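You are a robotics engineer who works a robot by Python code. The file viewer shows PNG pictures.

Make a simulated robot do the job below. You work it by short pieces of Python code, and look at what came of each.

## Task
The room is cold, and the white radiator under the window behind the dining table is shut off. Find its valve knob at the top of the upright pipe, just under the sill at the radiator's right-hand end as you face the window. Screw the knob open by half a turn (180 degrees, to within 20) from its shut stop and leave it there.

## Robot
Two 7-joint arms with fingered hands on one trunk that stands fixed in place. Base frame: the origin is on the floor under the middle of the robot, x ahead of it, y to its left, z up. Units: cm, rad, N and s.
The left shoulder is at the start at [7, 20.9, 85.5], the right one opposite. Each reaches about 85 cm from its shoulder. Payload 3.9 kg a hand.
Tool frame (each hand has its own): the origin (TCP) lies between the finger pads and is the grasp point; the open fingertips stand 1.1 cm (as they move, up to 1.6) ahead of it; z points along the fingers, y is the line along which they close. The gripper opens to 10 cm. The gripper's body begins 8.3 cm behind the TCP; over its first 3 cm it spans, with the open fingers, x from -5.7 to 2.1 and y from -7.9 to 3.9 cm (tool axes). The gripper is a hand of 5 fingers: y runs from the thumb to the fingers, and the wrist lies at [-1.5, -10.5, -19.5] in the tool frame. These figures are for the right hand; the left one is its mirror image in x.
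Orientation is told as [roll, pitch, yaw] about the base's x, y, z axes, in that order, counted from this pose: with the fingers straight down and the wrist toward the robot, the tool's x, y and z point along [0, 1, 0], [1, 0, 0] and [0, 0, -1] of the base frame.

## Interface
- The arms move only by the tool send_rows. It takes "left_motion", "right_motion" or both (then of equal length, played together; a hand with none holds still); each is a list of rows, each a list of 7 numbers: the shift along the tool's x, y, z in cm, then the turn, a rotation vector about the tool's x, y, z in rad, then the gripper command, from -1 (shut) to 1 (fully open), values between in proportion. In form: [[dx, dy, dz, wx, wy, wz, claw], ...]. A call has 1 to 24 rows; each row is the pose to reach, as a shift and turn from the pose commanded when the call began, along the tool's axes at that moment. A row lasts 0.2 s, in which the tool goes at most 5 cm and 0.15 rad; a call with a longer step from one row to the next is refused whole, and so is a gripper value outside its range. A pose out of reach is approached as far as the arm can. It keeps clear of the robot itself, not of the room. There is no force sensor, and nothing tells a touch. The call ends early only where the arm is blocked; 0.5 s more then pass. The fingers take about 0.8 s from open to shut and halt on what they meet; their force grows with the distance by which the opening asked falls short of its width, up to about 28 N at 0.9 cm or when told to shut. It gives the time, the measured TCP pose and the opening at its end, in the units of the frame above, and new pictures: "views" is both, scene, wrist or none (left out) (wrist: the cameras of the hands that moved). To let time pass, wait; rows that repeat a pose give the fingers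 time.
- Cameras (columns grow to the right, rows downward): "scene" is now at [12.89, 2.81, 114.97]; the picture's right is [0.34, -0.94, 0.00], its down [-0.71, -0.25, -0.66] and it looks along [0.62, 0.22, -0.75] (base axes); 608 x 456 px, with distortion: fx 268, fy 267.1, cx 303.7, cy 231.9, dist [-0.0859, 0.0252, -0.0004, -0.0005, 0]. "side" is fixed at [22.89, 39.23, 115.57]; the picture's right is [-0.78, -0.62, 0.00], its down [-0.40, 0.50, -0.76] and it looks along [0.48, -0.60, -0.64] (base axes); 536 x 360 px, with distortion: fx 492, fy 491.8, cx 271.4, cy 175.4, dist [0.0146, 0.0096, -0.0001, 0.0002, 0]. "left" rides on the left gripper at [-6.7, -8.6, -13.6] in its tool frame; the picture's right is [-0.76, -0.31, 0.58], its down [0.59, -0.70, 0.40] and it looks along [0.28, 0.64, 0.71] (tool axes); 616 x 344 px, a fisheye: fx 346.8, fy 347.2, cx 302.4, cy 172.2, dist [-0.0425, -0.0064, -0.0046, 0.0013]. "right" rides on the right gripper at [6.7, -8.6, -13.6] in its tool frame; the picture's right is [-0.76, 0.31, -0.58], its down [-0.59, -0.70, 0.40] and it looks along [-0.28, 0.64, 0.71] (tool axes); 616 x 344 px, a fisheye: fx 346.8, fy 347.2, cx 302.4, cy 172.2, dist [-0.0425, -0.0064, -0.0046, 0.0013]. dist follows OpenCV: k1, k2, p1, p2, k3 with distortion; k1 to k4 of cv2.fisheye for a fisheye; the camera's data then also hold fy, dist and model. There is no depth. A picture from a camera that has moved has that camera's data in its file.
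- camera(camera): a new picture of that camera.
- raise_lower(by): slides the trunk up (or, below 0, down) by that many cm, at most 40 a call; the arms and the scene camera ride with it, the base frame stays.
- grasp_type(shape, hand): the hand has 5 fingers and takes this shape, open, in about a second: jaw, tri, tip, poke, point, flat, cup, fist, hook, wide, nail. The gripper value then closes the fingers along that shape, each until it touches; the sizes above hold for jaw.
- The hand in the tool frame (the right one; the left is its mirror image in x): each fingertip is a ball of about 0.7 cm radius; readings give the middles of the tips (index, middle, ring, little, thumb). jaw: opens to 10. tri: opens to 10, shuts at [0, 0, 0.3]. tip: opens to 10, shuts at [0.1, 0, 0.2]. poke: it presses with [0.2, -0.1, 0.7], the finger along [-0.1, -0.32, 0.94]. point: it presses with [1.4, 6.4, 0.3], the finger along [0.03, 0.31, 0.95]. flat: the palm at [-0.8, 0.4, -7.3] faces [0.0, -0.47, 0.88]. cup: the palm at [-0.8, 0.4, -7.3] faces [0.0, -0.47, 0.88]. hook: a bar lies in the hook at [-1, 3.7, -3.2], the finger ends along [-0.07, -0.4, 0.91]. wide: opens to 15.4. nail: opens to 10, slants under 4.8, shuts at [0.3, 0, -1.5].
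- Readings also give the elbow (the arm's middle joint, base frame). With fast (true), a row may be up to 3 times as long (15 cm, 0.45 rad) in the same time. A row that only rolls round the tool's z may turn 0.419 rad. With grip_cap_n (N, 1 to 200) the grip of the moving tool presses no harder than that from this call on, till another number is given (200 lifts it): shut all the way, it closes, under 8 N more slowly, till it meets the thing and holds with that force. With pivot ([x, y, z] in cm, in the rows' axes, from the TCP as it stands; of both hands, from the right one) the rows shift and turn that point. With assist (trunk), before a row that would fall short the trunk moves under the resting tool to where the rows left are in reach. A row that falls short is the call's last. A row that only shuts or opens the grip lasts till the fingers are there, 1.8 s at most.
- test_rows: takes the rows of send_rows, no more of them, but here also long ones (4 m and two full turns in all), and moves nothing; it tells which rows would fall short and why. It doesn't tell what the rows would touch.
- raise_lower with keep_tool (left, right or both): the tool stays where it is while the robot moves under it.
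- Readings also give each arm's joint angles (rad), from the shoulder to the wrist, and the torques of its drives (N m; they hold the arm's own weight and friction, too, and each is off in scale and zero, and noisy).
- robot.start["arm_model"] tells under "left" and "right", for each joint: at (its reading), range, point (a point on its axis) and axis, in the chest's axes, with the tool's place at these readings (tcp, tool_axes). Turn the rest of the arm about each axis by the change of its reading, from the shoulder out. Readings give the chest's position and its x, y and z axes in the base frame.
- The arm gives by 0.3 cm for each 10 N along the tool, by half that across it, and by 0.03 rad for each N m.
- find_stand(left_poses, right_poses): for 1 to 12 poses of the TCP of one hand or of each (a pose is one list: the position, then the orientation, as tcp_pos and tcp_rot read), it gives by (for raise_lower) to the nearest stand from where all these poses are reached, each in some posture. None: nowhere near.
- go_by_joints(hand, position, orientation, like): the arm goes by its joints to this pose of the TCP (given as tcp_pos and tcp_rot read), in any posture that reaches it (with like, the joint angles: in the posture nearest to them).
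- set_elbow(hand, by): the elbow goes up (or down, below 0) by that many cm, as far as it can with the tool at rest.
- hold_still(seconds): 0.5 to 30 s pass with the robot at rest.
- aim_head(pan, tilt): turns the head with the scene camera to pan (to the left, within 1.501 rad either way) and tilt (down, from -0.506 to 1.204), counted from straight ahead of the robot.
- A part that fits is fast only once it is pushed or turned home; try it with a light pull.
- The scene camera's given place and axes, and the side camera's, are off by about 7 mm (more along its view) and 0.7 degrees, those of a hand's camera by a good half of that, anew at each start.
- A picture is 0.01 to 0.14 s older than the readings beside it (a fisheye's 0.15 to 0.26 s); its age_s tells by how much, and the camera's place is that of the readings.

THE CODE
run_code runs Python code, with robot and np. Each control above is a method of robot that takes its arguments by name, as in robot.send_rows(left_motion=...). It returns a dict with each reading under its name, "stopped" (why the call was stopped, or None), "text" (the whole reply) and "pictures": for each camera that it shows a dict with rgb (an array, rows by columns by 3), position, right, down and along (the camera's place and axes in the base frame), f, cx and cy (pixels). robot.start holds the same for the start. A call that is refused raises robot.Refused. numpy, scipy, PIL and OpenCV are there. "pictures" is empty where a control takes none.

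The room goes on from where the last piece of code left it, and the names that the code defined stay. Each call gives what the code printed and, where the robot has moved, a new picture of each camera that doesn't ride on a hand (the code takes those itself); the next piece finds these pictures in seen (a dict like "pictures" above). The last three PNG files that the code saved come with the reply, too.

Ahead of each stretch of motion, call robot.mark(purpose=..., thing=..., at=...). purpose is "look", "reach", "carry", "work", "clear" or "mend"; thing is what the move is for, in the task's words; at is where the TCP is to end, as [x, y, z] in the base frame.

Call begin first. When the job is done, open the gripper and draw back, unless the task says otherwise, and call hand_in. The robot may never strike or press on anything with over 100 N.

Request:
begin()

```text
The code runs in /workdir/runs/start0.
t: 0.0
left_tcp_pos: [44.86, 23.43, 66.03]
left_tcp_rot: [0.0, 0.001, 0.001]
left_gripper_width: 10.02
left_shape: jaw
left_fingertips: [[-0.6, 5.48, -0.07], [1.09, 5.64, 0.39], [2.8, 5.82, -0.04], [4.25, 5.43, -2.13], [-0.01, -5.82, 0.32]]
left_joint angles: [2.96, 0.103, -0.131, 2.428, -0.269, 0.14, 0.033]
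left_joint torques: [8.74, -2.29, 0.49, -6.25, 0.03, 0.53, -0.01]
left_elbow: [14.94, 24.32, 113.12]
right_tcp_pos: [50.89, -20.36, 74.22]
right_tcp_rot: [-0.001, 0.001, 0.001]
right_gripper_width: 9.98
right_shape: jaw
right_fingertips: [[0.63, 5.54, -0.01], [-1.14, 5.67, 0.38], [-2.79, 5.72, 0.0], [-4.33, 5.28, -2.05], [0.03, -5.81, 0.34]]
right_joint angles: [2.943, 0.682, 0.265, 2.182, 1.494, 0.754, -2.274]
right_joint torques: [9.83, -5.51, 5.1, -6.95, -0.38, -0.43, -0.06]
right_elbow: [14.51, -38.45, 107.47]
trunk travel left (down, up): [-49.7, 34.3]
chest position: [0.06, -0.05, 85.48]
chest axes: [[1.0, 0.0, 0.0], [0.0, 1.0, 0.0], [0.0, 0.0, 1.0]]
head pan, tilt: [0.342, 0.848]
at 0 s; pictures: scene, side
```

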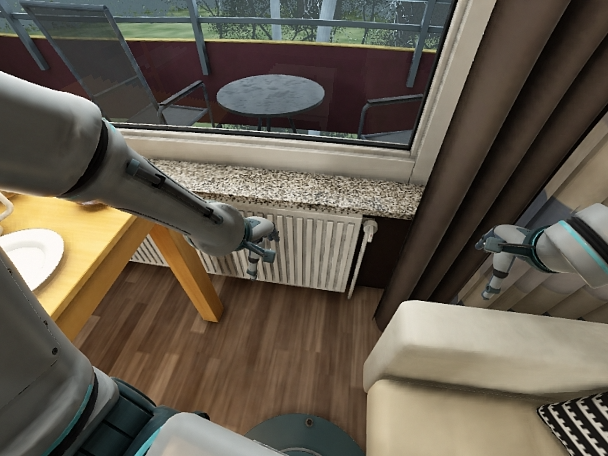

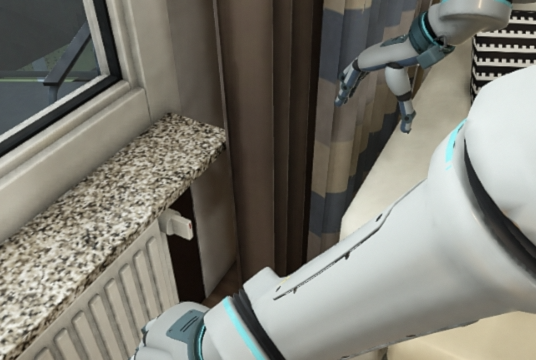

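```python
import numpy as np, cv2
from PIL import Image
S=robot.start
print(S.keys())
for k,v in S['pictures'].items():
    print(k,{a:(b if a!='rgb' else b.shape) for a,b in v.items()})
print(S['arm_model'])
def crop(p,u,v,r=40,z=10,name='c.png'):
    im=p['rgb']; H,W=im.shape[:2]
    x0=max(0,int(u-r));y0=max(0,int(v-r));x1=min(W,int(u+r));y1=min(H,int(v+r))
    c=cv2.resize(im[y0:y1,x0:x1],None,fx=z,fy=z,interpolation=cv2.INTER_CUBIC)
    Image.fromarray(c).save(name); print(name,'origin',x0,y0,'zoom',z)
crop(S['pictures']['scene'],368,240,45,10,'a.png')
crop(S['pictures']['side'],178,225,45,10,'b.png')
```

```text
dict_keys(['stopped', 'text', 't', 'left_tcp_pos', 'left_tcp_rot', 'left_gripper_width', 'left_shape', 'left_fingertips', 'left_joint angles', 'left_joint torques', 'left_elbow', 'right_tcp_pos', 'right_tcp_rot', 'right_gripper_width', 'right_shape', 'right_fingertips', 'right_joint angles', 'right_joint torques', 'right_elbow', 'trunk travel left (down, up)', 'chest position', 'chest axes', 'head pan, tilt', 'pictures', 'arm_model'])
scene {'position': array([ 12.89,   2.81, 114.97]), 'right': array([ 0.3354, -0.9421,  0.    ]), 'down': array([-0.7062, -0.2515, -0.6618]), 'along': array([ 0.6235,  0.222 , -0.7497]), 'f': 268.0, 'cx': 303.7, 'cy': 231.9, 'fy': 267.1, 'dist': array([-0.0859,  0.0252, -0.0004, -0.0005,  0.    ]), 'model': 'radial', 'age_s': 0.056, 'rgb': (456, 608, 3)}
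right {'position': array([ 42.24, -13.75,  87.91]), 'right': array([ 0.3067, -0.7567,  0.5774]), 'down': array([-0.7027, -0.5892, -0.3987]), 'along': array([ 0.6418, -0.2834, -0.7125]), 'f': 346.8, 'cx': 302.4, 'cy': 172.2, 'fy': 347.2, 'dist': array([-0.0425, -0.0064, -0.0046,  0.0013]), 'model': 'fisheye', 'age_s': 0.211, 'rgb': (344, 616, 3)}
left {'position': array([36.48, 16.77, 79.53]), 'right': array([-0.306 , -0.7573, -0.577 ]), 'down': array([-0.7028,  0.5884, -0.3998]), 'along': array([ 0.6423,  0.2832, -0.7122]), 'f': 346.8, 'cx': 302.4, 'cy': 172.2, 'fy': 347.2, 'dist': array([-0.0425, -0.0064, -0.0046,  0.0013]), 'model': 'fisheye', 'age_s': 0.193, 'rgb': (344, 616, 3)}
side {'position': array([ 22.89,  39.23, 115.57]), 'right': array([-0.7815, -0.6239,  0.    ]), 'down': array([-0.4018,  0.5034, -0.7649]), 'along': array([ 0.4772, -0.5978, -0.6441]), 'f': 492.0, 'cx': 271.4, 'cy': 175.4, 'fy': 491.8, 'dist': array([ 0.0146,  0.0096, -0.0001,  0.0002,  0.    ]), 'model': 'radial', 'age_s': 0.037, 'rgb': (360, 536, 3)}
{'left': {'at': [2.95938, 0.10245, -0.13125, 2.42705, -0.26808, 0.14015, 0.03229], 'range': [[-1.15192, 2.96706], [-0.40143, 2.56563], [-2.56563, 2.56563], [0.03491, 2.51327], [-2.86234, 2.86234], [-2.86234, 2.86234], [-3.00197, 3.00197]], 'point': [[7.0, 13.95, 0.0], [7.0, 20.87, 0.0], [8.56, 21.76, 8.46], [15.08, 24.2, 27.61], [23.02, 24.78, 19.76], [34.49, 24.97, -0.07], [37.8, 24.97, -4.46]], 'axis': [[0.0, -1.0, 0.0], [-0.9834, 0.0, 0.1813], [-0.1803, -0.1022, -0.9783], [-0.1471, 0.9862, -0.0759], [-0.501, -0.0081, 0.8654], [-0.3234, -0.8655, 0.3826], [-0.6019, 0.0, 0.7986]], 'slides': [False, False, False, False, False, False, False], 'tcp': [45.01, 23.47, -19.56], 'tool_axes': [[-0.0001, 1.0, -0.0001], [1.0, 0.0001, 0.0001], [0.0001, -0.0001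, -1.0]]}, 'right': {'at': [2.94263, 0.68277, 0.26442, 2.18131, 1.49348, 0.75363, -2.27381], 'range': [[-1.15192, 2.96706], [-0.40143, 2.56563], [-2.56563, 2.56563], [0.03491, 2.51327], [-2.86234, 2.86234], [-2.86234, 2.86234], [-3.00197, 3.00197]], 'point': [[7.0, -13.95, 0.0], [7.0, -20.87, 0.0], [8.33, -26.33, 6.57], [14.33, -38.45, 21.83], [24.06, -33.95, 18.67], [40.42, -21.86, 8.13], [43.73, -21.86, 3.74]], 'axis': [[0.0, -1.0, 0.0], [0.9803, 0.0, -0.1977], [0.1534, -0.631, 0.7605], [-0.1359, 0.7488, 0.6487], [0.714, 0.5279, -0.4598], [-0.2267, 0.5599, -0.797], [0.6017, 0.0, -0.7987]], 'slides': [False, False, False, False, False, False, False], 'tcp': [50.93, -20.36, -11.36], 'tool_axes': [[0.0, 1.0, 0.0], [1.0, 0.0, -0.0001], [-0.0001, 0.0, -1.0]]}}
a.png origin 323 195 zoom 10
b.png origin 133 180 zoom 10
at 0 s; pictures: a.png, b.png
```

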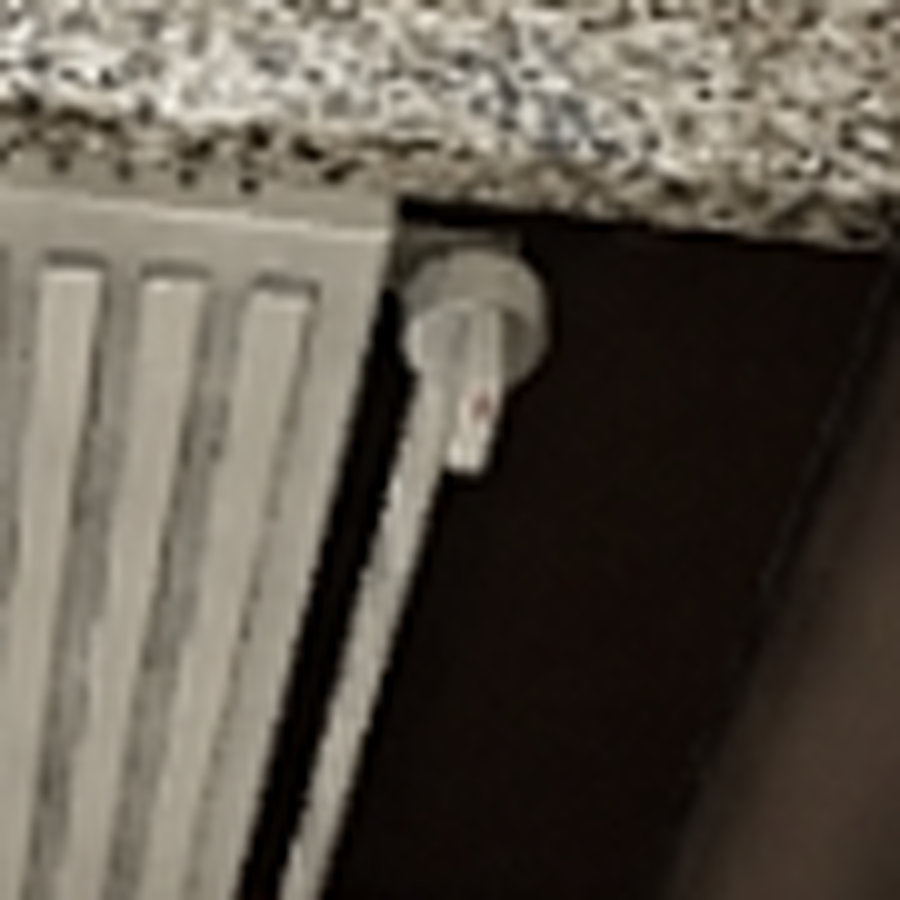

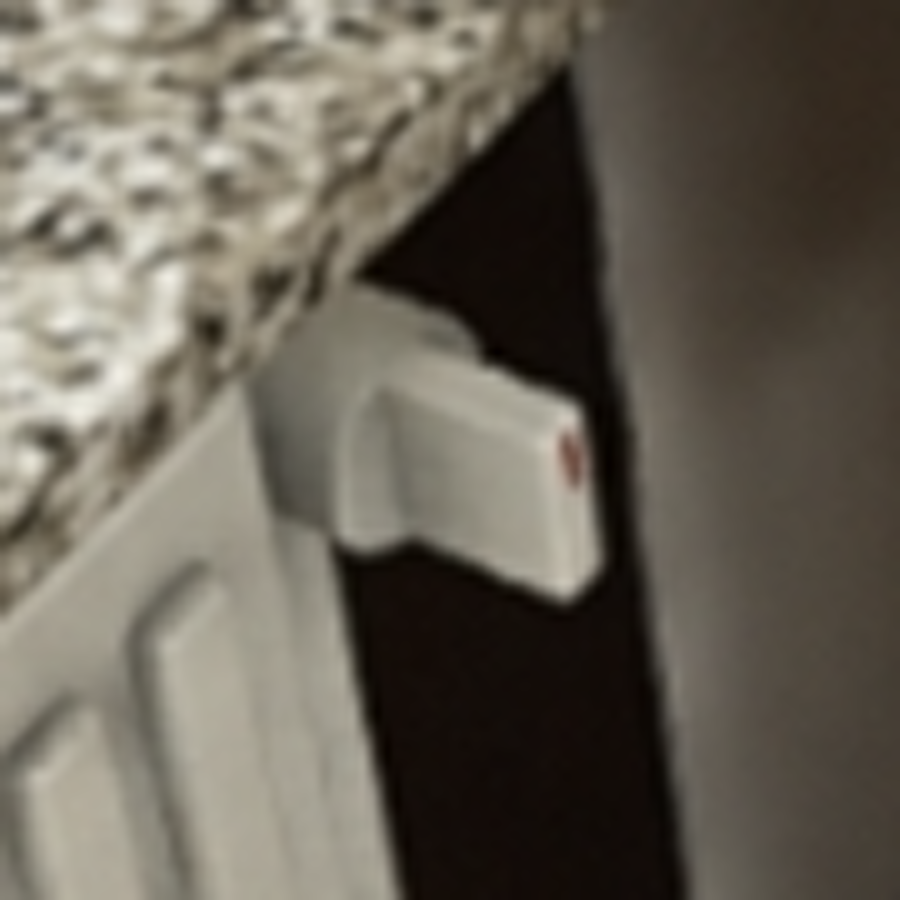

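```python
def ray(p,u,v):
    K=np.array([[p['f'],0,p['cx']],[0,p['fy'],p['cy']],[0,0,1.]])
    pt=np.array([[[u,v]]],float)
    if p['model']=='fisheye': x,y=cv2.fisheye.undistortPoints(pt,K,np.array(p['dist']))[0,0]
    else: x,y=cv2.undistortPoints(pt,K,np.array(p['dist']))[0,0]
    d=x*p['right']+y*p['down']+p['along']; return np.array(p['position']),d/np.linalg.norm(d)
def proj(p,X):
    X=np.atleast_2d(X)-p['position']; c=np.stack([X@p['right'],X@p['down'],X@p['along']],1)
    K=np.array([[p['f'],0,p['cx']],[0,p['fy'],p['cy']],[0,0,1.]])
    if p['model']=='fisheye': o,_=cv2.fisheye.projectPoints(c[None].astype(float),np.zeros(3),np.zeros(3),K,np.array(p['dist']))
    else: o,_=cv2.projectPoints(c.astype(float),np.zeros(3),np.zeros(3),K,np.array(p['dist']))
    return o.reshape(-1,2)
def tri(*rs):
    A=np.zeros((3,3));b=np.zeros(3)
    for o,d in rs:
        M=np.eye(3)-np.outer(d,d);A+=M;b+=M@o
    X=np.linalg.solve(A,b)
    return X,[round(float(np.linalg.norm(np.cross(X-o,d))),2) for o,d in rs]
P=S['pictures'];sc=P['scene'];sd=P['side']
def A_(x,y): return ray(sc,323+x/10-.45,195+y/10-.45)
def B_(x,y): return ray(sd,133+x/10-.45,180+y/10-.45)
print('red',tri(A_(481,407),B_(571,458)))
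print('bottom front',tri(A_(465,470),B_(583,590)))
print('top front',tri(A_(484,390),B_(563,418)))
print('top back',tri(A_(487,308),B_(402,365)))
print('rad corner',tri(A_(393,232),B_(245,380)))
Image.fromarray(cv2.resize(P['right']['rgb'],None,fx=2,fy=2,interpolation=cv2.INTER_CUBIC)).save('r.png')
Image.fromarray(cv2.resize(P['left']['rgb'],None,fx=2,fy=2,interpolation=cv2.INTER_CUBIC)).save('l.png')
Image.fromarray(cv2.resize(sc['rgb'],None,fx=2.5,fy=2.5,interpolation=cv2.INTER_CUBIC)).save('s.png')
```

```text
red (array([71.09682769,  1.20805284, 52.92370487]), [0.75, 0.75])
bottom front (array([71.45050855,  1.14115734, 49.34585904]), [0.67, 0.67])
top front (array([71.04236098,  1.25595691, 53.88566478]), [0.83, 0.83])
top back (array([74.70822764,  1.79478141, 53.49173465]), [0.7, 0.7])
rad corner (array([74.44060384,  5.19907297, 55.983782  ]), [0.66, 0.66])
at 0 s; pictures: r.png, l.png, s.png
```

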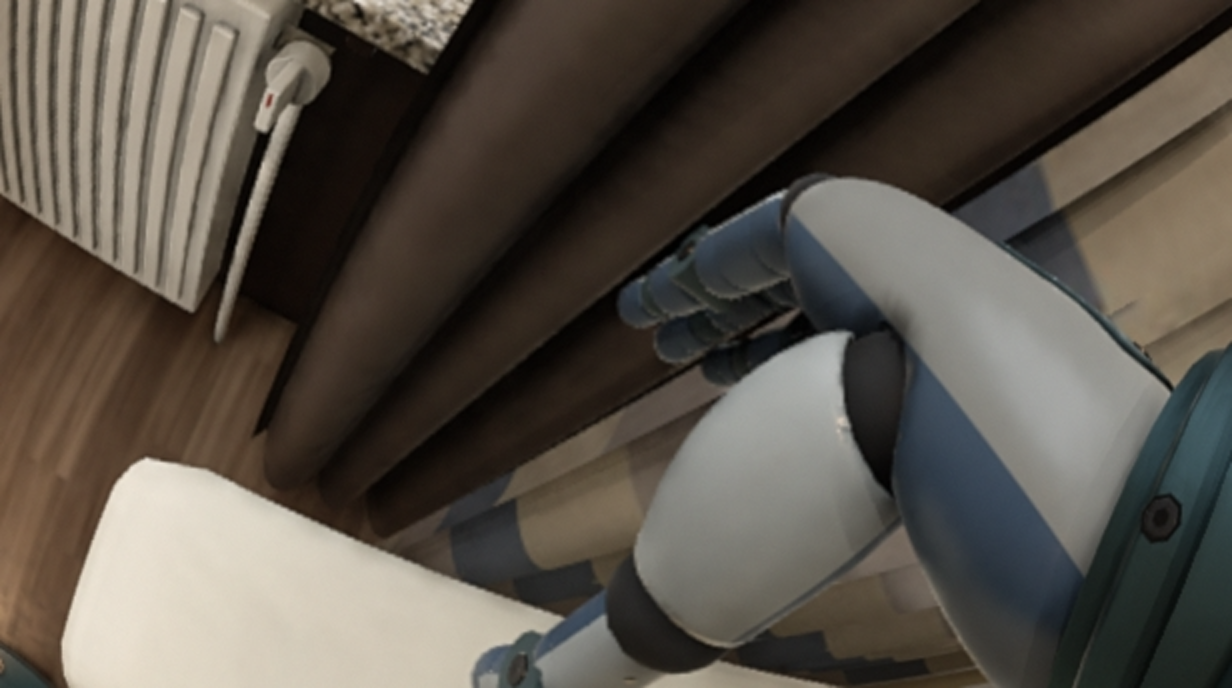

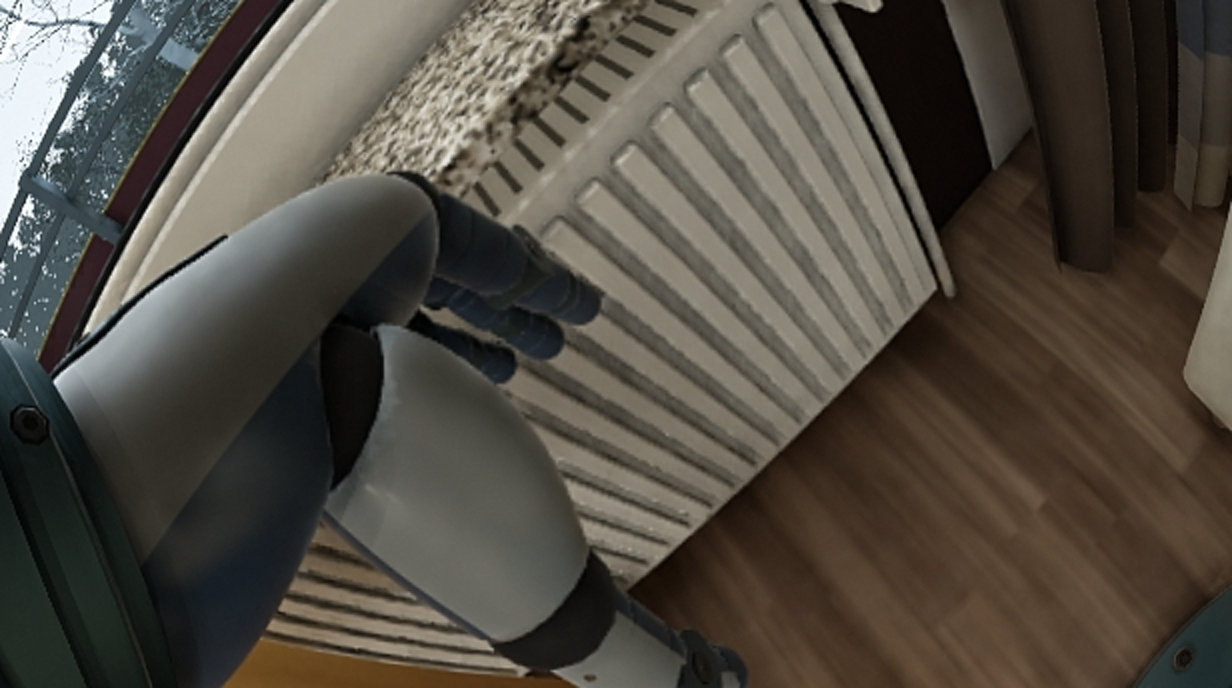

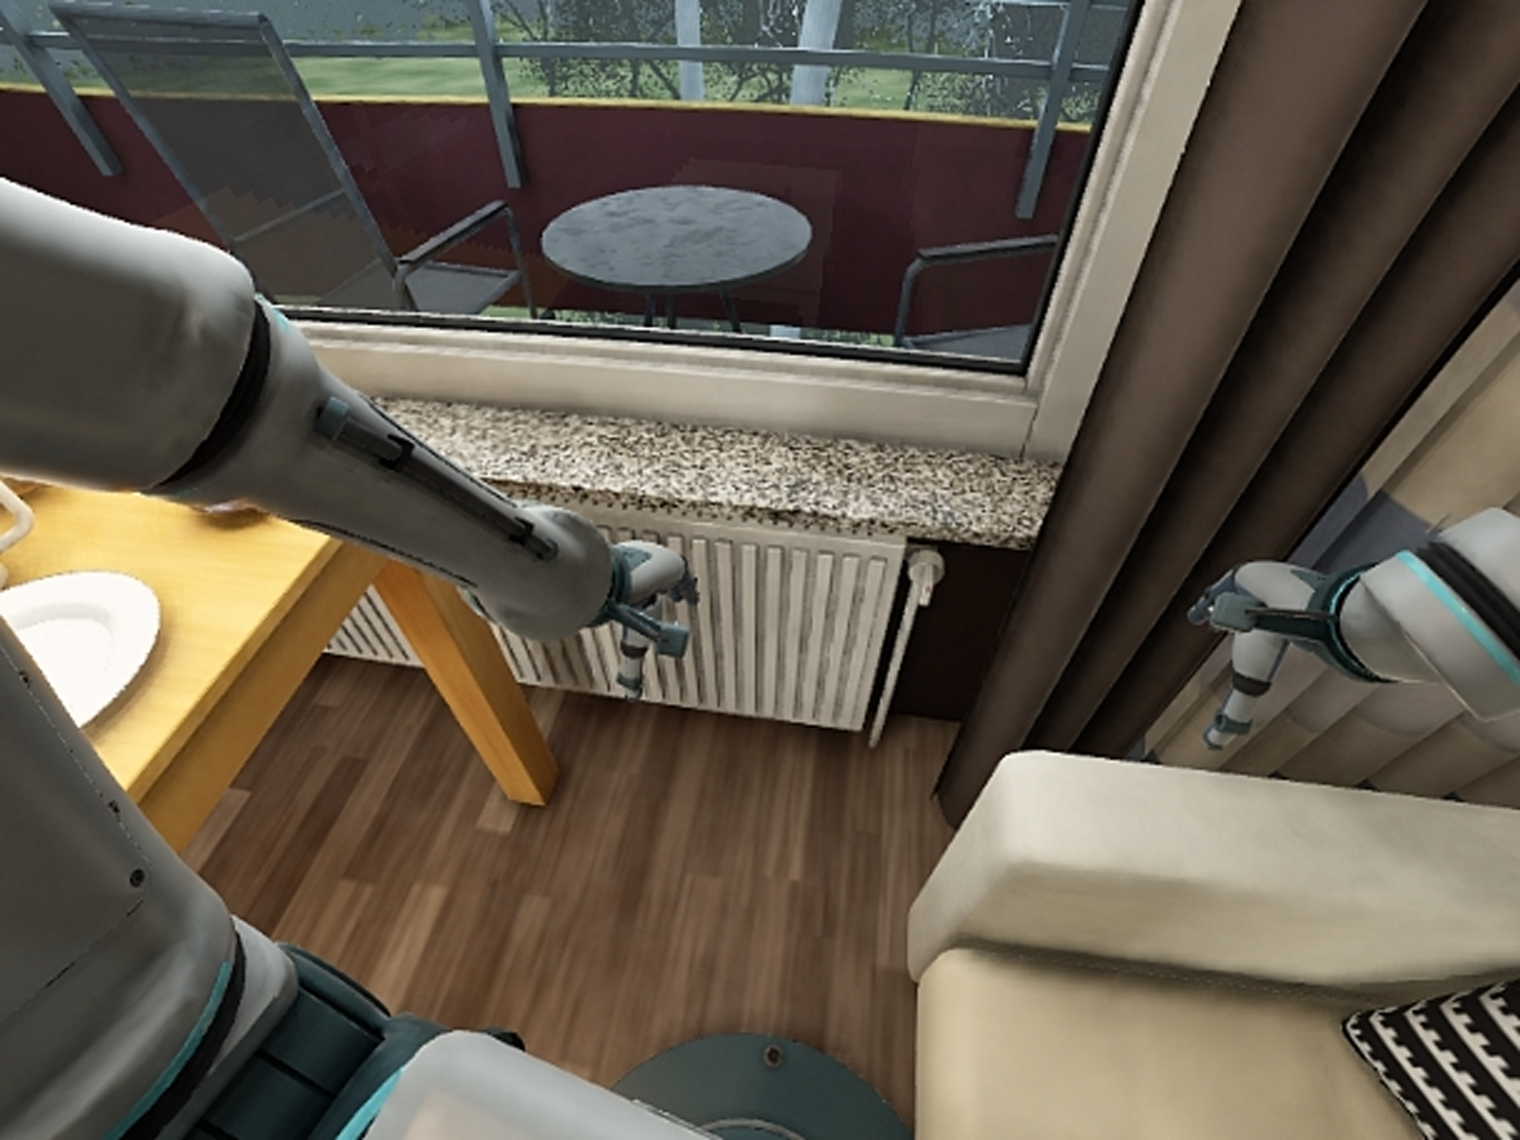

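```python
rt=P['right'];lf=P['left']
crop(rt,148,42,40,12,'a.png')
crop(lf,420,30,50,10,'b.png')
Image.fromarray(cv2.resize(sd['rgb'],None,fx=2.5,fy=2.5,interpolation=cv2.INTER_CUBIC)).save('s.png')
def onz(r,z):
    o,d=r; return o+d*(z-o[2])/d[2]
def s25(x,y): return ray(sc,x/2.5-.3,y/2.5-.3)
for n,(x,y),z in [('radtop R',(904,545),56),('radtop L',(615,520),56),('pipe foot',(873,745),0),('tableleg',(545,805),0),('tableleg',(510,797),0),('curtain',(938,795),0),('curtain',(955,828),0),('wall',(900,715),0),('wall',(960,722),0)]:
    print(n,onz(s25(x,y),z).round(1))
```

```text
a.png origin 108 2 zoom 12
b.png origin 370 0 zoom 10
radtop R [73.4  5.5 56. ]
radtop L [65.5 41.3 56. ]
pipe foot [76.4  2.7  0. ]
tableleg [44.9 55.   0. ]
tableleg [44.  61.8  0. ]
curtain [ 70.5 -10.8   0. ]
curtain [ 65.3 -14.7   0. ]
wall [84.5 -0.8 -0. ]
wall [ 86.8 -12.2   0. ]
at 0 s; pictures: a.png, b.png, s.png
```

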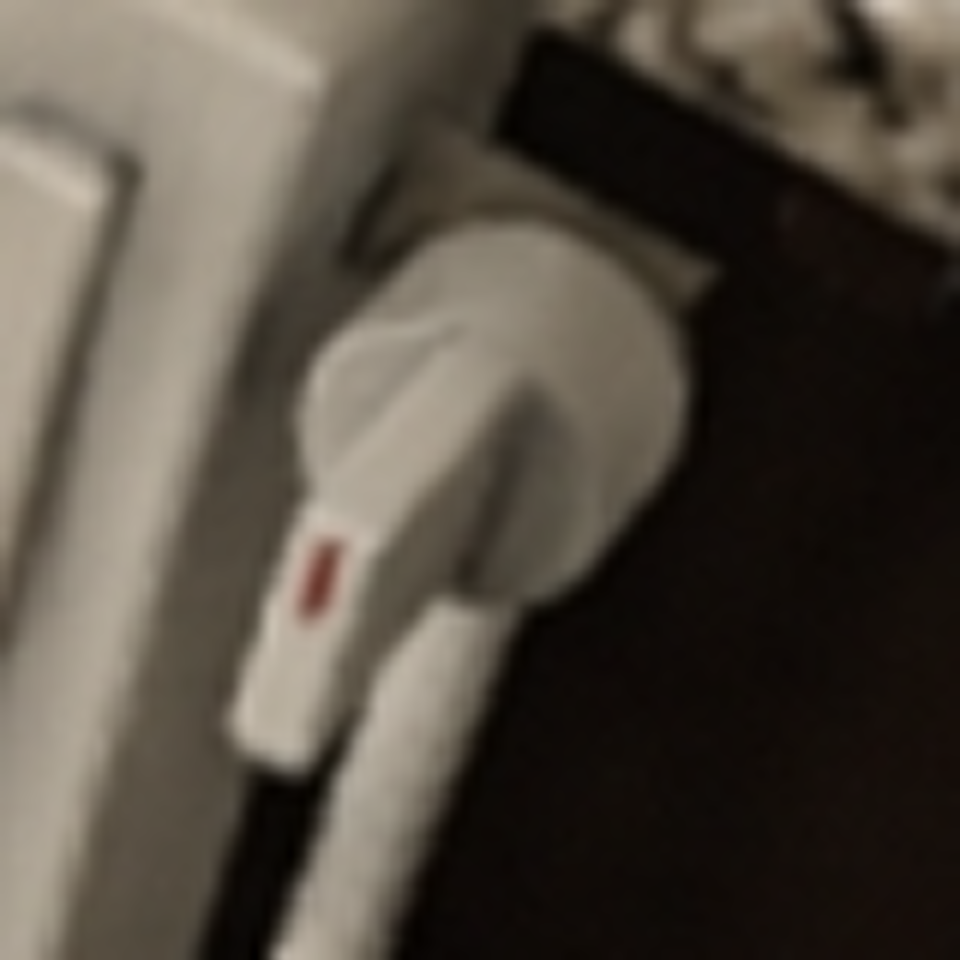

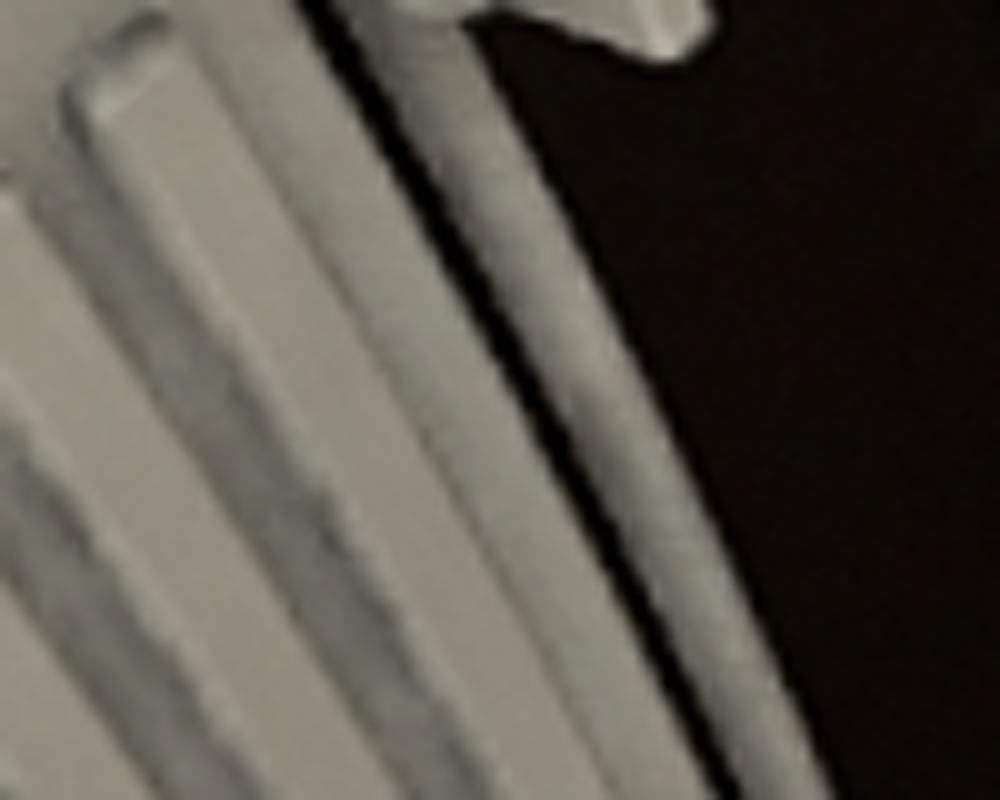

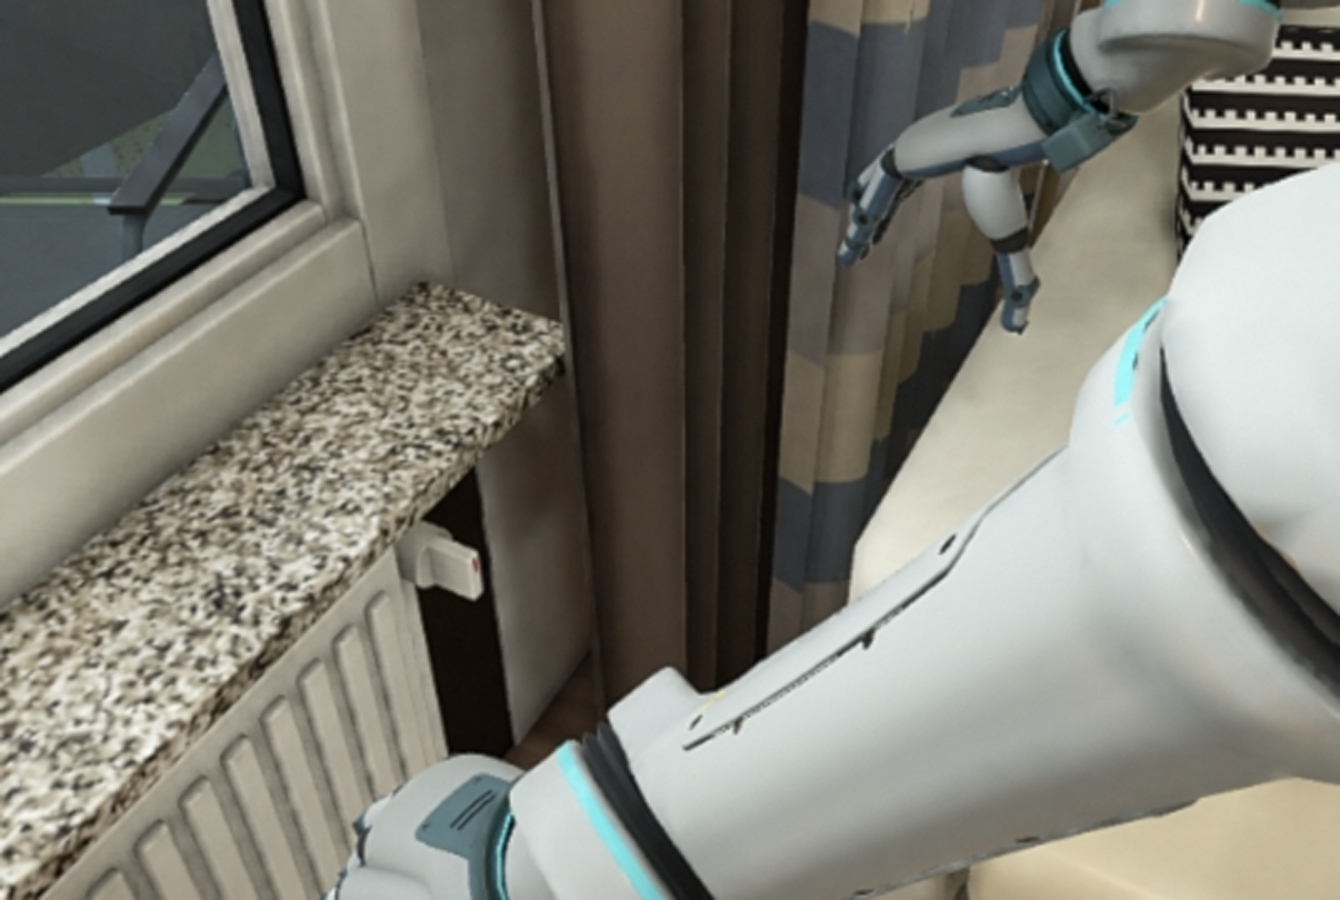

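```python
def R_(x,y): return ray(rt,108+x/12-.46,2+y/12-.46)
def L_(x,y): return ray(lf,370+x/10-.45,y/10-.45)
def d25(x,y): return ray(sd,x/2.5-.3,y/2.5-.3)
def r2(x,y): return ray(rt,x/2-.25,y/2-.25)
def l2(x,y): return ray(lf,x/2-.25,y/2-.25)
np.set_printoptions(precision=2,suppress=True)
print('red',tri(A_(481,407),B_(571,458),R_(321,579)))
print('red sd+rt',tri(B_(571,458),R_(321,579)))
print('red sc+rt',tri(A_(481,407),R_(321,579)))
print('bottom front',tri(A_(465,470),B_(583,590),R_(268,760),L_(690,45)))
print('bottom front hands',tri(R_(268,760),L_(690,45)))
print('top front',tri(A_(484,390),B_(563,418),R_(345,520)))
print('top back',tri(A_(487,308),B_(402,365),R_(490,355)))
print('rad corner',tri(A_(393,232),R_(322,80)))
print('pipe foot',tri(s25(873,745),r2(219,340),l2(950,296)))
print('rad bottom corner',tri(s25(861,729),r2(193,311),l2(936,288)))
print('sofa corner',tri(s25(1020,752),r2(148,458)))
print('sofa corner',tri(s25(1020,752),d25(855,545)))
print('sill right',tri(s25(1028,550),r2(427,73)))
# wall direction from horizontal lines
def plane(r1,r2):
    n=np.cross(r1[1],r2[1]); d=np.cross(n,[0,0,1]); d/=np.linalg.norm(d); return np.degrees(np.arctan2(d[1],d[0]))%180-90
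print('dir radtop',plane(s25(904,545),s25(615,520)))
print('dir radbottom',plane(s25(861,729),s25(335,654)))
print('dir window',plane(s25(1025,372),s25(290,318)))
print('dir side window',plane(d25(303,198),d25(0,392)))
print('dir left radbottom',plane(l2(936,288),l2(630,590)))
print('dir right radbottom',plane(r2(193,311),r2(5,197)))
for z in (50,55,60,65):
  print(z,'sofa',[onz(s25(*q),z).round(0) for q in [(1020,752),(1519,812),(1010,865),(1519,930)]])
for z in (62,65,68):
  print(z,'sill',onz(s25(900,525),z),onz(s25(600,492),z),onz(d25(562,330),z),onz(d25(0,870),z))
print('table',[onz(s25(*q),75).round(0) for q in [(340,540),(135,800),(0,470)]])
```

```text
red (array([71.23,  1.28, 53.32]), [1.11, 0.4, 0.72])
red sd+rt (array([71.53,  1.26, 53.83]), [0.16, 0.16])
red sc+rt (array([71.46,  1.41, 52.77]), [0.91, 0.91])
bottom front (array([71.35,  1.22, 50.19]), [1.14, 0.26, 0.67, 0.3])
bottom front hands (array([71.63,  1.13, 50.56]), [0.23, 0.23])
top front (array([71.25,  1.29, 54.23]), [1.22, 0.46, 0.77])
top back (array([74.68,  1.91, 54.1 ]), [1.09, 0.31, 0.78])
rad corner (array([74.18,  5.27, 56.42]), [0.79, 0.79])
pipe foot (array([78.86,  2.61, -1.49]), [1.41, 1.0, 0.59])
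rad bottom corner (array([74.65,  5.37, 10.26]), [1.35, 1.02, 0.52])
sofa corner (array([47.33, -9.6 , 60.23]), [0.67, 0.67])
sofa corner (array([ 47.73, -10.29,  60.3 ]), [0.87, 0.87])
sill right (array([69.32, -7.8 , 64.72]), [0.72, 0.72])
dir radtop 12.547694629079515
dir radbottom 10.84131099616765
dir window 10.58361270675023
dir side window 10.569259508543993
dir left radbottom 10.987977744606496
dir right radbottom 11.195141526771266
50 sofa [array([ 53., -12.,  50.]), array([ 63., -64.,  50.]), array([ 41., -13.,  50.]), array([ 50., -59.,  50.])]
55 sofa [array([ 50., -11.,  55.]), array([ 59., -59.,  55.]), array([ 38., -12.,  55.]), array([ 47., -54.,  55.])]
60 sofa [array([ 47., -10.,  60.]), array([ 55., -54.,  60.]), array([ 36., -10.,  60.]), array([ 44., -50.,  60.])]
65 sofa [array([44., -9., 65.]), array([ 51., -49.,  65.]), array([34., -9., 65.]), array([ 41., -45.,  65.])]
62 sill [70.31  6.26 62.  ] [63.91 41.39 62.  ] [ 77.5  -14.98  62.  ] [67.97 34.48 62.  ]
65 sill [67.06  6.06 65.  ] [61.02 39.21 65.  ] [ 74.45 -11.95  65.  ] [65.45 34.74 65.  ]
68 sill [63.81  5.87 68.  ] [58.13 37.02 68.  ] [71.39 -8.91 68.  ] [62.92 35.01 68.  ]
table [array([38., 51., 75.]), array([15., 46., 75.]), array([34., 92., 75.])]
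at 0 s; pictures: none, as the robot has not moved
```

```python
from scipy.spatial.transform import Rotation as Rot
from scipy.optimize import least_squares
th=np.radians(11.0); n=np.array([np.cos(th),np.sin(th),0]); t=np.array([-np.sin(th),np.cos(th),0]); up=np.array([0,0,1.])
W=np.stack([n,t,up],1)
def w(X): return np.asarray(X)@W
def line_t(*rs):
    # intersect rays in the (n,z) plane: a line that runs along the wall
    A=[];b=[]
    for o,d in rs:
        o=w(o)[[0,2]];d=w(d)[[0,2]];d/=np.linalg.norm(d);m=np.array([-d[1],d[0]]);A.append(m);b.append(m@o)
    A=np.array(A);b=np.array(b);x=np.linalg.lstsq(A,b,rcond=None)[0];return x,(A@x-b)
print('sill low edge',line_t(s25(905,537),s25(1028,550),r2(305,8),r2(427,73),d25(475,465),d25(50,895),l2(465,185),l2(640,3)))
print('rad top edge',line_t(s25(904,545),s25(615,520),r2(275,16),l2(505,222),l2(745,0)))
print('knob',w([71.4,1.2,52.3]),w([74.7,1.9,52.3]))
for z in (40,45,50):
    print(z,'seat edge',[w(onz(s25(*q),z)).round(1) for q in [(918,975),(918,1138),(908,915),(945,950)]])
print('sofa arm front',w(tri(s25(908,915),r2(63,645))[0]),tri(s25(908,915),r2(63,645))[1])
print('sofa corner',w(tri(s25(1005,757),r2(143,460),d25(855,545))[0]))
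print('sofa outer edge',line_t(s25(1100,757),s25(1519,812),r2(210,470),r2(560,615),d25(880,505),d25(985,335)))
def vline(*rs):
    A=[];b=[]
    for o,d in rs:
        o=w(o)[:2];d=w(d)[:2];d/=np.linalg.norm(d);m=np.array([-d[1],d[0]]);A.append(m);b.append(m@o)
    A=np.array(A);b=np.array(b);x=np.linalg.lstsq(A,b,rcond=None)[0];return x,(A@x-b)
print('curtain left edge',vline(s25(938,795),s25(1030,550),s25(1240,0),r2(260,428),r2(427,73),d25(565,340),d25(535,0),l2(1057,265),l2(1008,0)))
AM=S['arm_model']
def fk(h,q,ch):
    m=AM[h];pts=np.array(m['point']);ax=np.array(m['axis']);R=np.eye(3);p=np.zeros(3);out=[];axs=[]
    for i in range(7):
        out.append(R@pts[i]+p);axs.append(R@ax[i])
        Ri=Rot.from_rotvec(ax[i]/np.linalg.norm(ax[i])*(q[i]-m['at'][i])).as_matrix()
        p=p+R@(pts[i]-Ri@pts[i]);R=R@Ri
    return R@np.array(m['tcp'])+p+ch,R@np.array(m['tool_axes']).T,np.array(out)+ch,np.array(axs)
ch0=np.array(S['chest position'])
im=cv2.resize(sd['rgb'],None,fx=2.5,fy=2.5,interpolation=cv2.INTER_CUBIC).copy()
im2=cv2.resize(sc['rgb'],None,fx=2.5,fy=2.5,interpolation=cv2.INTER_CUBIC).copy()
for h in('left','right'):
    p,R,pts,axs=fk(h,S[h+'_joint angles'],ch0);print(h,p,pts[3],pts[5],np.linalg.norm(pts[3]-pts[1]),np.linalg.norm(pts[5]-pts[3]))
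    tips=np.array(S[h+'_fingertips'])@R.T+np.array(S[h+'_tcp_pos'])
    for I,c in((im,sd),(im2,sc)):
        for X,r in [(pts[5],5),(pts[6],4),(pts[4],6),((pts[4]+pts[5])/2,4.5),(P[h]['position'],2)]+[(x,.7) for x in tips]:
            u=proj(c,X)[0]*2.5+.75;dd=(X-c['position'])@c['along']
            if dd>5 and abs(u).max()<3000: cv2.circle(I,tuple(int(a) for a in u),int(r*c['f']*2.5/dd),(255,0,0),1)
Image.fromarray(im).save('a.png');Image.fromarray(im2).save('b.png')
```

```text
sill low edge (array([68.46, 63.41]), array([ 1.11,  1.07, -0.37, -0.52, -0.49, -0.51, -0.15, -0.17]))
rad top edge (array([69.92, 59.29]), array([ 0.08,  0.74, -1.39, -0.15,  0.72]))
knob [ 70.32 -12.45  52.3 ] [ 73.69 -12.39  52.3 ]
40 seat edge [array([ 28.6, -13.4,  40. ]), array([ 15.2, -13.6,  40. ]), array([ 34.3, -12.3,  40. ]), array([ 31.4, -16.1,  40. ])]
45 seat edge [array([ 27.6, -12.5,  45. ]), array([ 15.1, -12.7,  45. ]), array([ 32.9, -11.4,  45. ]), array([ 30.1, -15. ,  45. ])]
50 seat edge [array([ 26.6, -11.6,  50. ]), array([ 15. , -11.7,  50. ]), array([ 31.5, -10.6,  50. ]), array([ 28.9, -13.9,  50. ])]
sofa arm front [ 34.96 -13.21  36.59] [0.48, 0.48]
sofa corner [ 44.47 -17.96  61.05]
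sofa outer edge (array([47.04, 55.11]), array([-0.29,  0.27, -0.24, -0.13, -0.02,  0.41]))
curtain left edge (array([ 67.09, -21.9 ]), array([ 1.94, -0.58, -1.47,  0.81, -0.81, -0.65, -0.91,  0.95,  0.62]))
left [45.04 23.39 65.91] [ 15.12  24.17 113.09] [34.52 24.91 85.41] 28.96009998417882 33.816023300807906
right [ 50.96 -20.38  74.13] [ 14.38 -38.48 107.33] [ 40.46 -21.87  93.62] 28.97126464526603 33.81724674525
at 0 s; pictures: a.png, b.png
```

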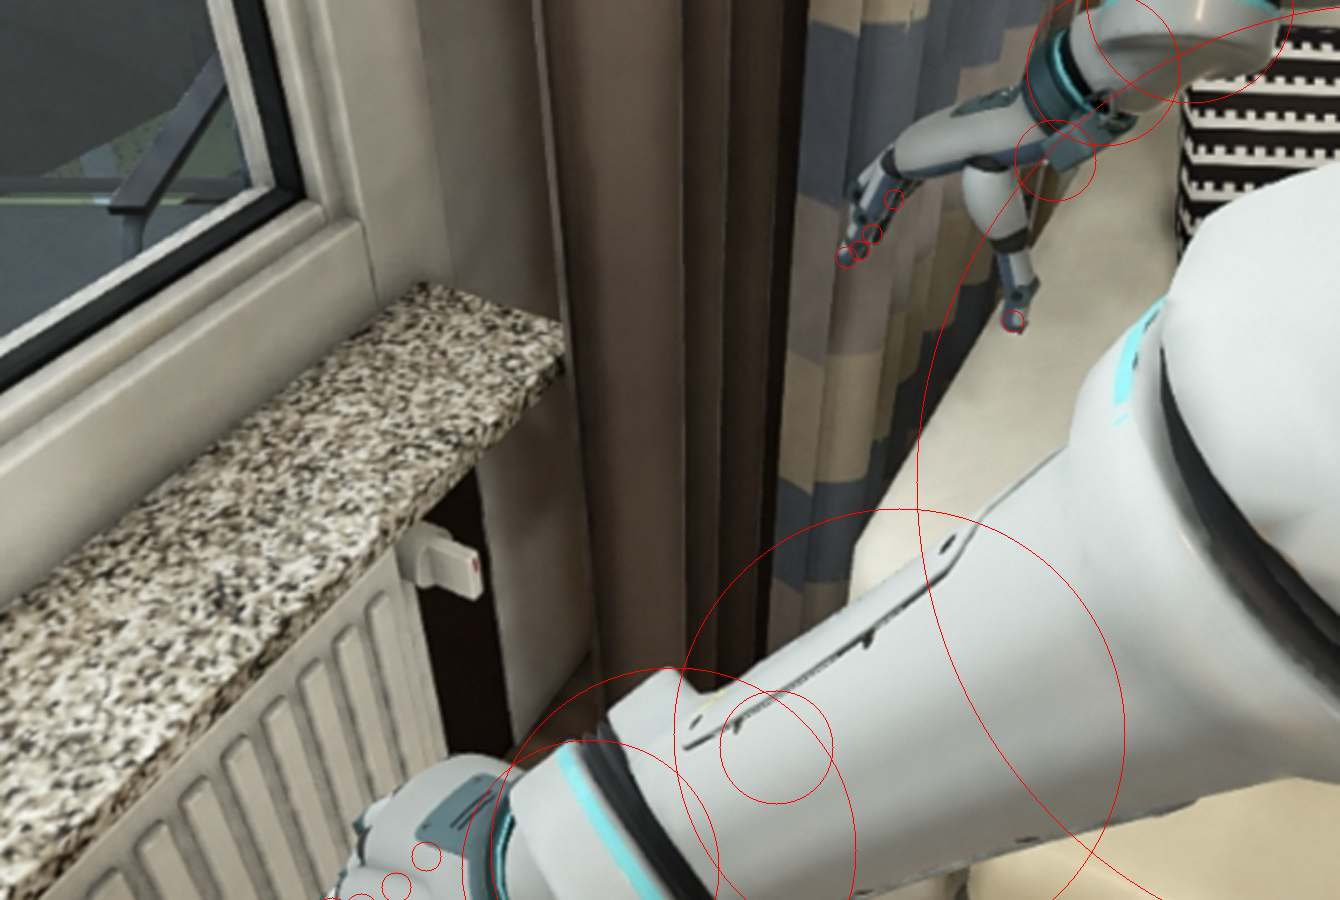

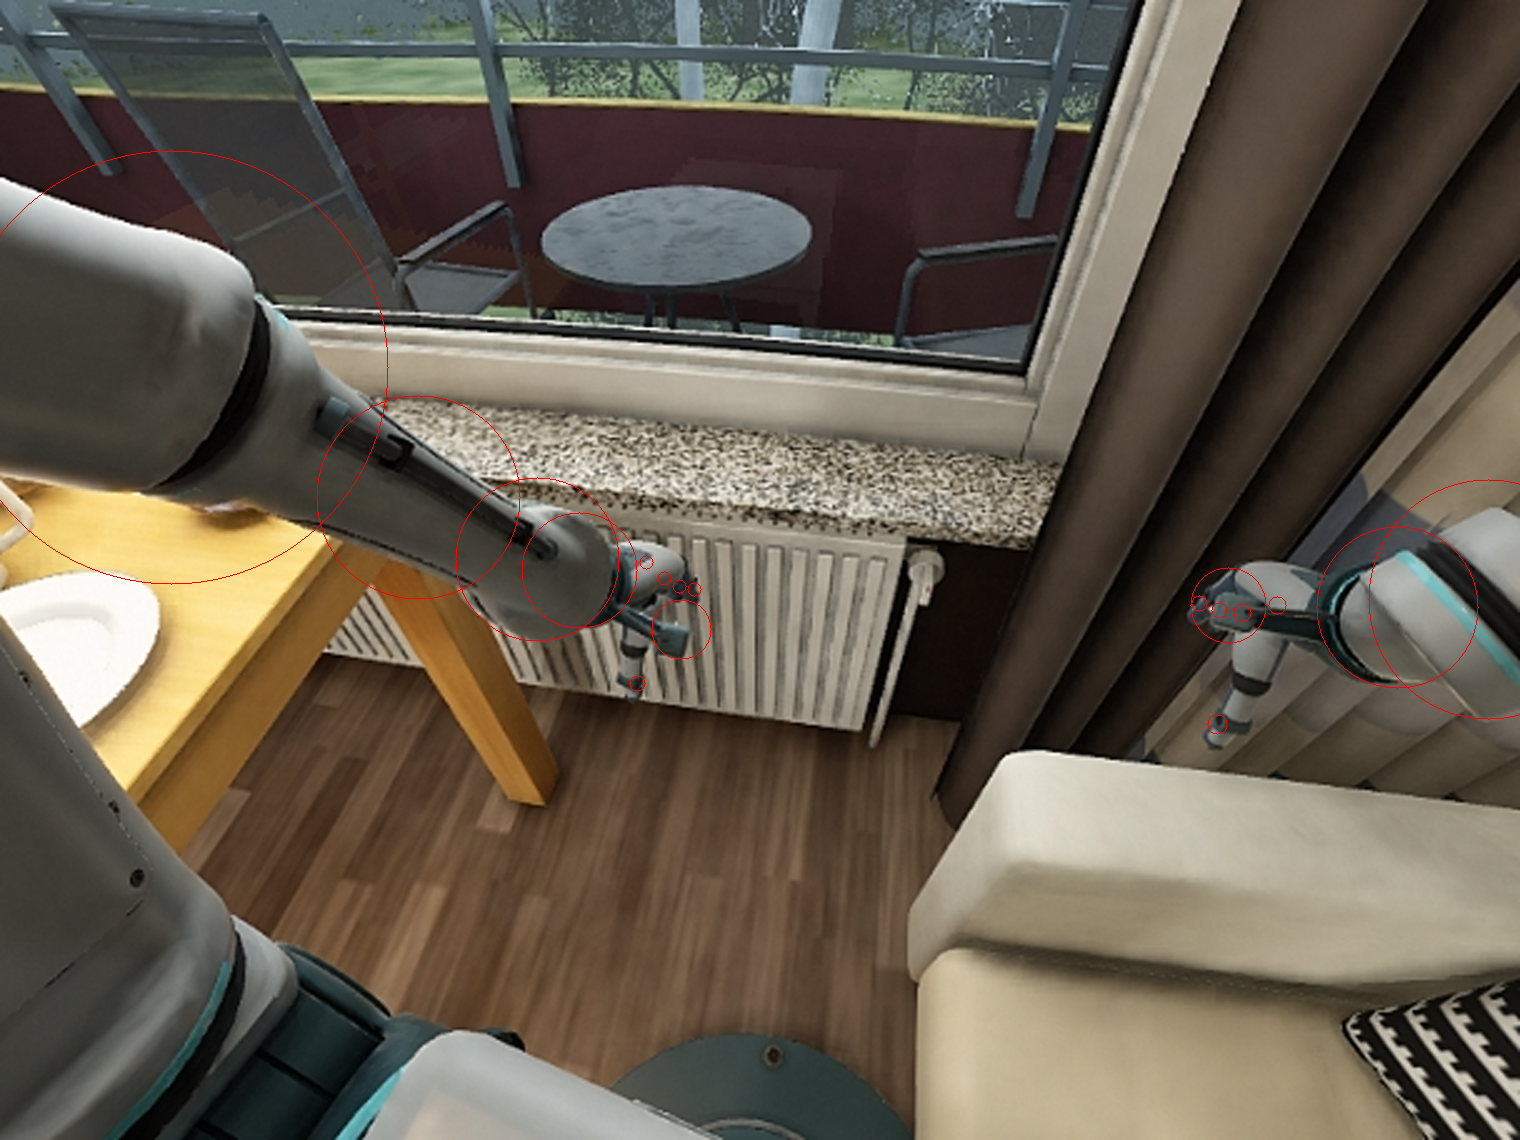

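```python
K0=np.array([72.1,-12.45,52.3])  # wall coordinates of the grip point on the axis
def grasp(a,b,phi,K=None,h='left',dz=0.7):
    K=K0 if K is None else K
    R=np.stack([-up,t,n],1)   # thumb on the right
    R=Rot.from_rotvec(t*np.radians(b)).as_matrix()@R@Rot.from_rotvec([np.radians(a),0,0]).as_matrix()
    Q=Rot.from_rotvec(-n*np.radians(phi)).as_matrix()
    return W@K+Q@(up*dz),Q@R
def boxd(X,lo,hi):
    X=w(X);d=np.maximum(np.maximum(np.array(lo)-X,X-np.array(hi)),0);return np.linalg.norm(d,axis=-1)
OBS={'sofaC':([32,-100,0],[46,-13,61]),'sofa':([32,-100,0],[46,-17.5,61.5]),'sofaL':([-50,-100,0],[46,-12.5,46]),'sill':([68,-26,62.5],[90,150,67]),'curtain':([58,-100,0],[72,-23.5,250]),'table':([-60,41,66],[48,200,77]),'rad':([73.7,-9,10],[85,100,57])}
def spheres(p,R,pts,h='left'):
    s=[(pts[5],5.5),(pts[6],4.2),(pts[3],6.5)]
    for f in np.linspace(.15,.85,6): s.append((pts[5]+(pts[3]-pts[5])*f,4+1.8*f)); s.append((pts[1]+(pts[3]-pts[1])*f,6))
    m=-1 if h=='left' else 1
    for x,r in [([6.7,-8.6,-13.6],2.2),([-1.5,-3,-10],4.5),([-1.5,1,-7],3.5),([0,-5,-6],2)]:
        s.append((p+R@(np.array(x)*[m,1,1]),r))
    return s
def clear(p,R,pts,h='left'):
    s=spheres(p,R,pts,h);X=np.array([a for a,_ in s]);r=np.array([a for _,a in s])
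    return {k:round(float((boxd(X,*v)-r).min()),1) for k,v in OBS.items()}
def ik(h,p,R,q0,ch,wreg=0.02):
    lo,hi=np.array(AM[h]['range']).T
    def f(q):
        pp,RR,_,_=fk(h,q,ch);return np.r_[(pp-p)/10,Rot.from_matrix(RR@R.T).as_rotvec(),wreg*(q-q0)]
    r=least_squares(f,np.clip(q0,lo+1e-3,hi-1e-3),bounds=(lo,hi));return r.x,np.linalg.norm(r.fun[:6])
R0=np.array([[0,1,0],[1,0,0],[0,0,-1.]]).T
def rot2R(r): return Rot.from_euler('xyz',r).as_matrix()@R0
def R2rot(R): return Rot.from_matrix(R@R0.T).as_euler('xyz')
for a,b in [(0,0),(10,0),(10,15),(10,25),(15,20),(15,25),(10,30)]:
  for sg in (1,-1):
    p,R=grasp(sg*a,b,0);wr=p+R@np.array([1.5,-10.5,-19.5]);p2,R2=grasp(sg*a,b,180);wr2=p2+R2@np.array([1.5,-10.5,-19.5])
    print(sg*a,b,w(wr),w(wr2),w(R[:,2]))
```

```text
0 0 [ 52.6  -22.95  51.5 ] [52.6  -1.95 53.1 ] [1. 0. 0.]
0 0 [ 52.6  -22.95  51.5 ] [52.6  -1.95 53.1 ] [1. 0. 0.]
10 0 [ 51.07 -19.4   51.5 ] [51.07 -5.5  53.1 ] [ 0.98 -0.17  0.  ]
-10 0 [ 54.72 -26.18  51.5 ] [54.72  1.28 53.1 ] [0.98 0.17 0.  ]
10 15 [ 51.4  -19.4   56.99] [51.4  -5.5  47.61] [ 0.95 -0.17 -0.25]
-10 15 [ 54.92 -26.18  56.05] [54.92  1.28 48.55] [ 0.95  0.17 -0.25]
10 25 [ 52.41 -19.4   60.53] [52.41 -5.5  44.07] [ 0.89 -0.17 -0.42]
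-10 25 [ 55.71 -26.18  58.99] [55.71  1.28 45.61] [ 0.89  0.17 -0.42]
15 20 [ 51.33 -17.55  58.96] [51.33 -7.35 45.64] [ 0.91 -0.26 -0.33]
-15 20 [ 56.44 -27.64  57.1 ] [56.44  2.74 47.5 ] [ 0.91  0.26 -0.33]
15 25 [ 51.93 -17.55  60.75] [51.93 -7.35 43.85] [ 0.88 -0.26 -0.41]
-15 25 [ 56.86 -27.64  58.45] [56.86  2.74 46.15] [ 0.88  0.26 -0.41]
10 30 [ 53.14 -19.4   62.21] [53.14 -5.5  42.39] [ 0.85 -0.17 -0.49]
-10 30 [ 56.3  -26.18  60.39] [56.3   1.28 44.21] [ 0.85  0.17 -0.49]
at 0 s; pictures: none, as the robot has not moved
```

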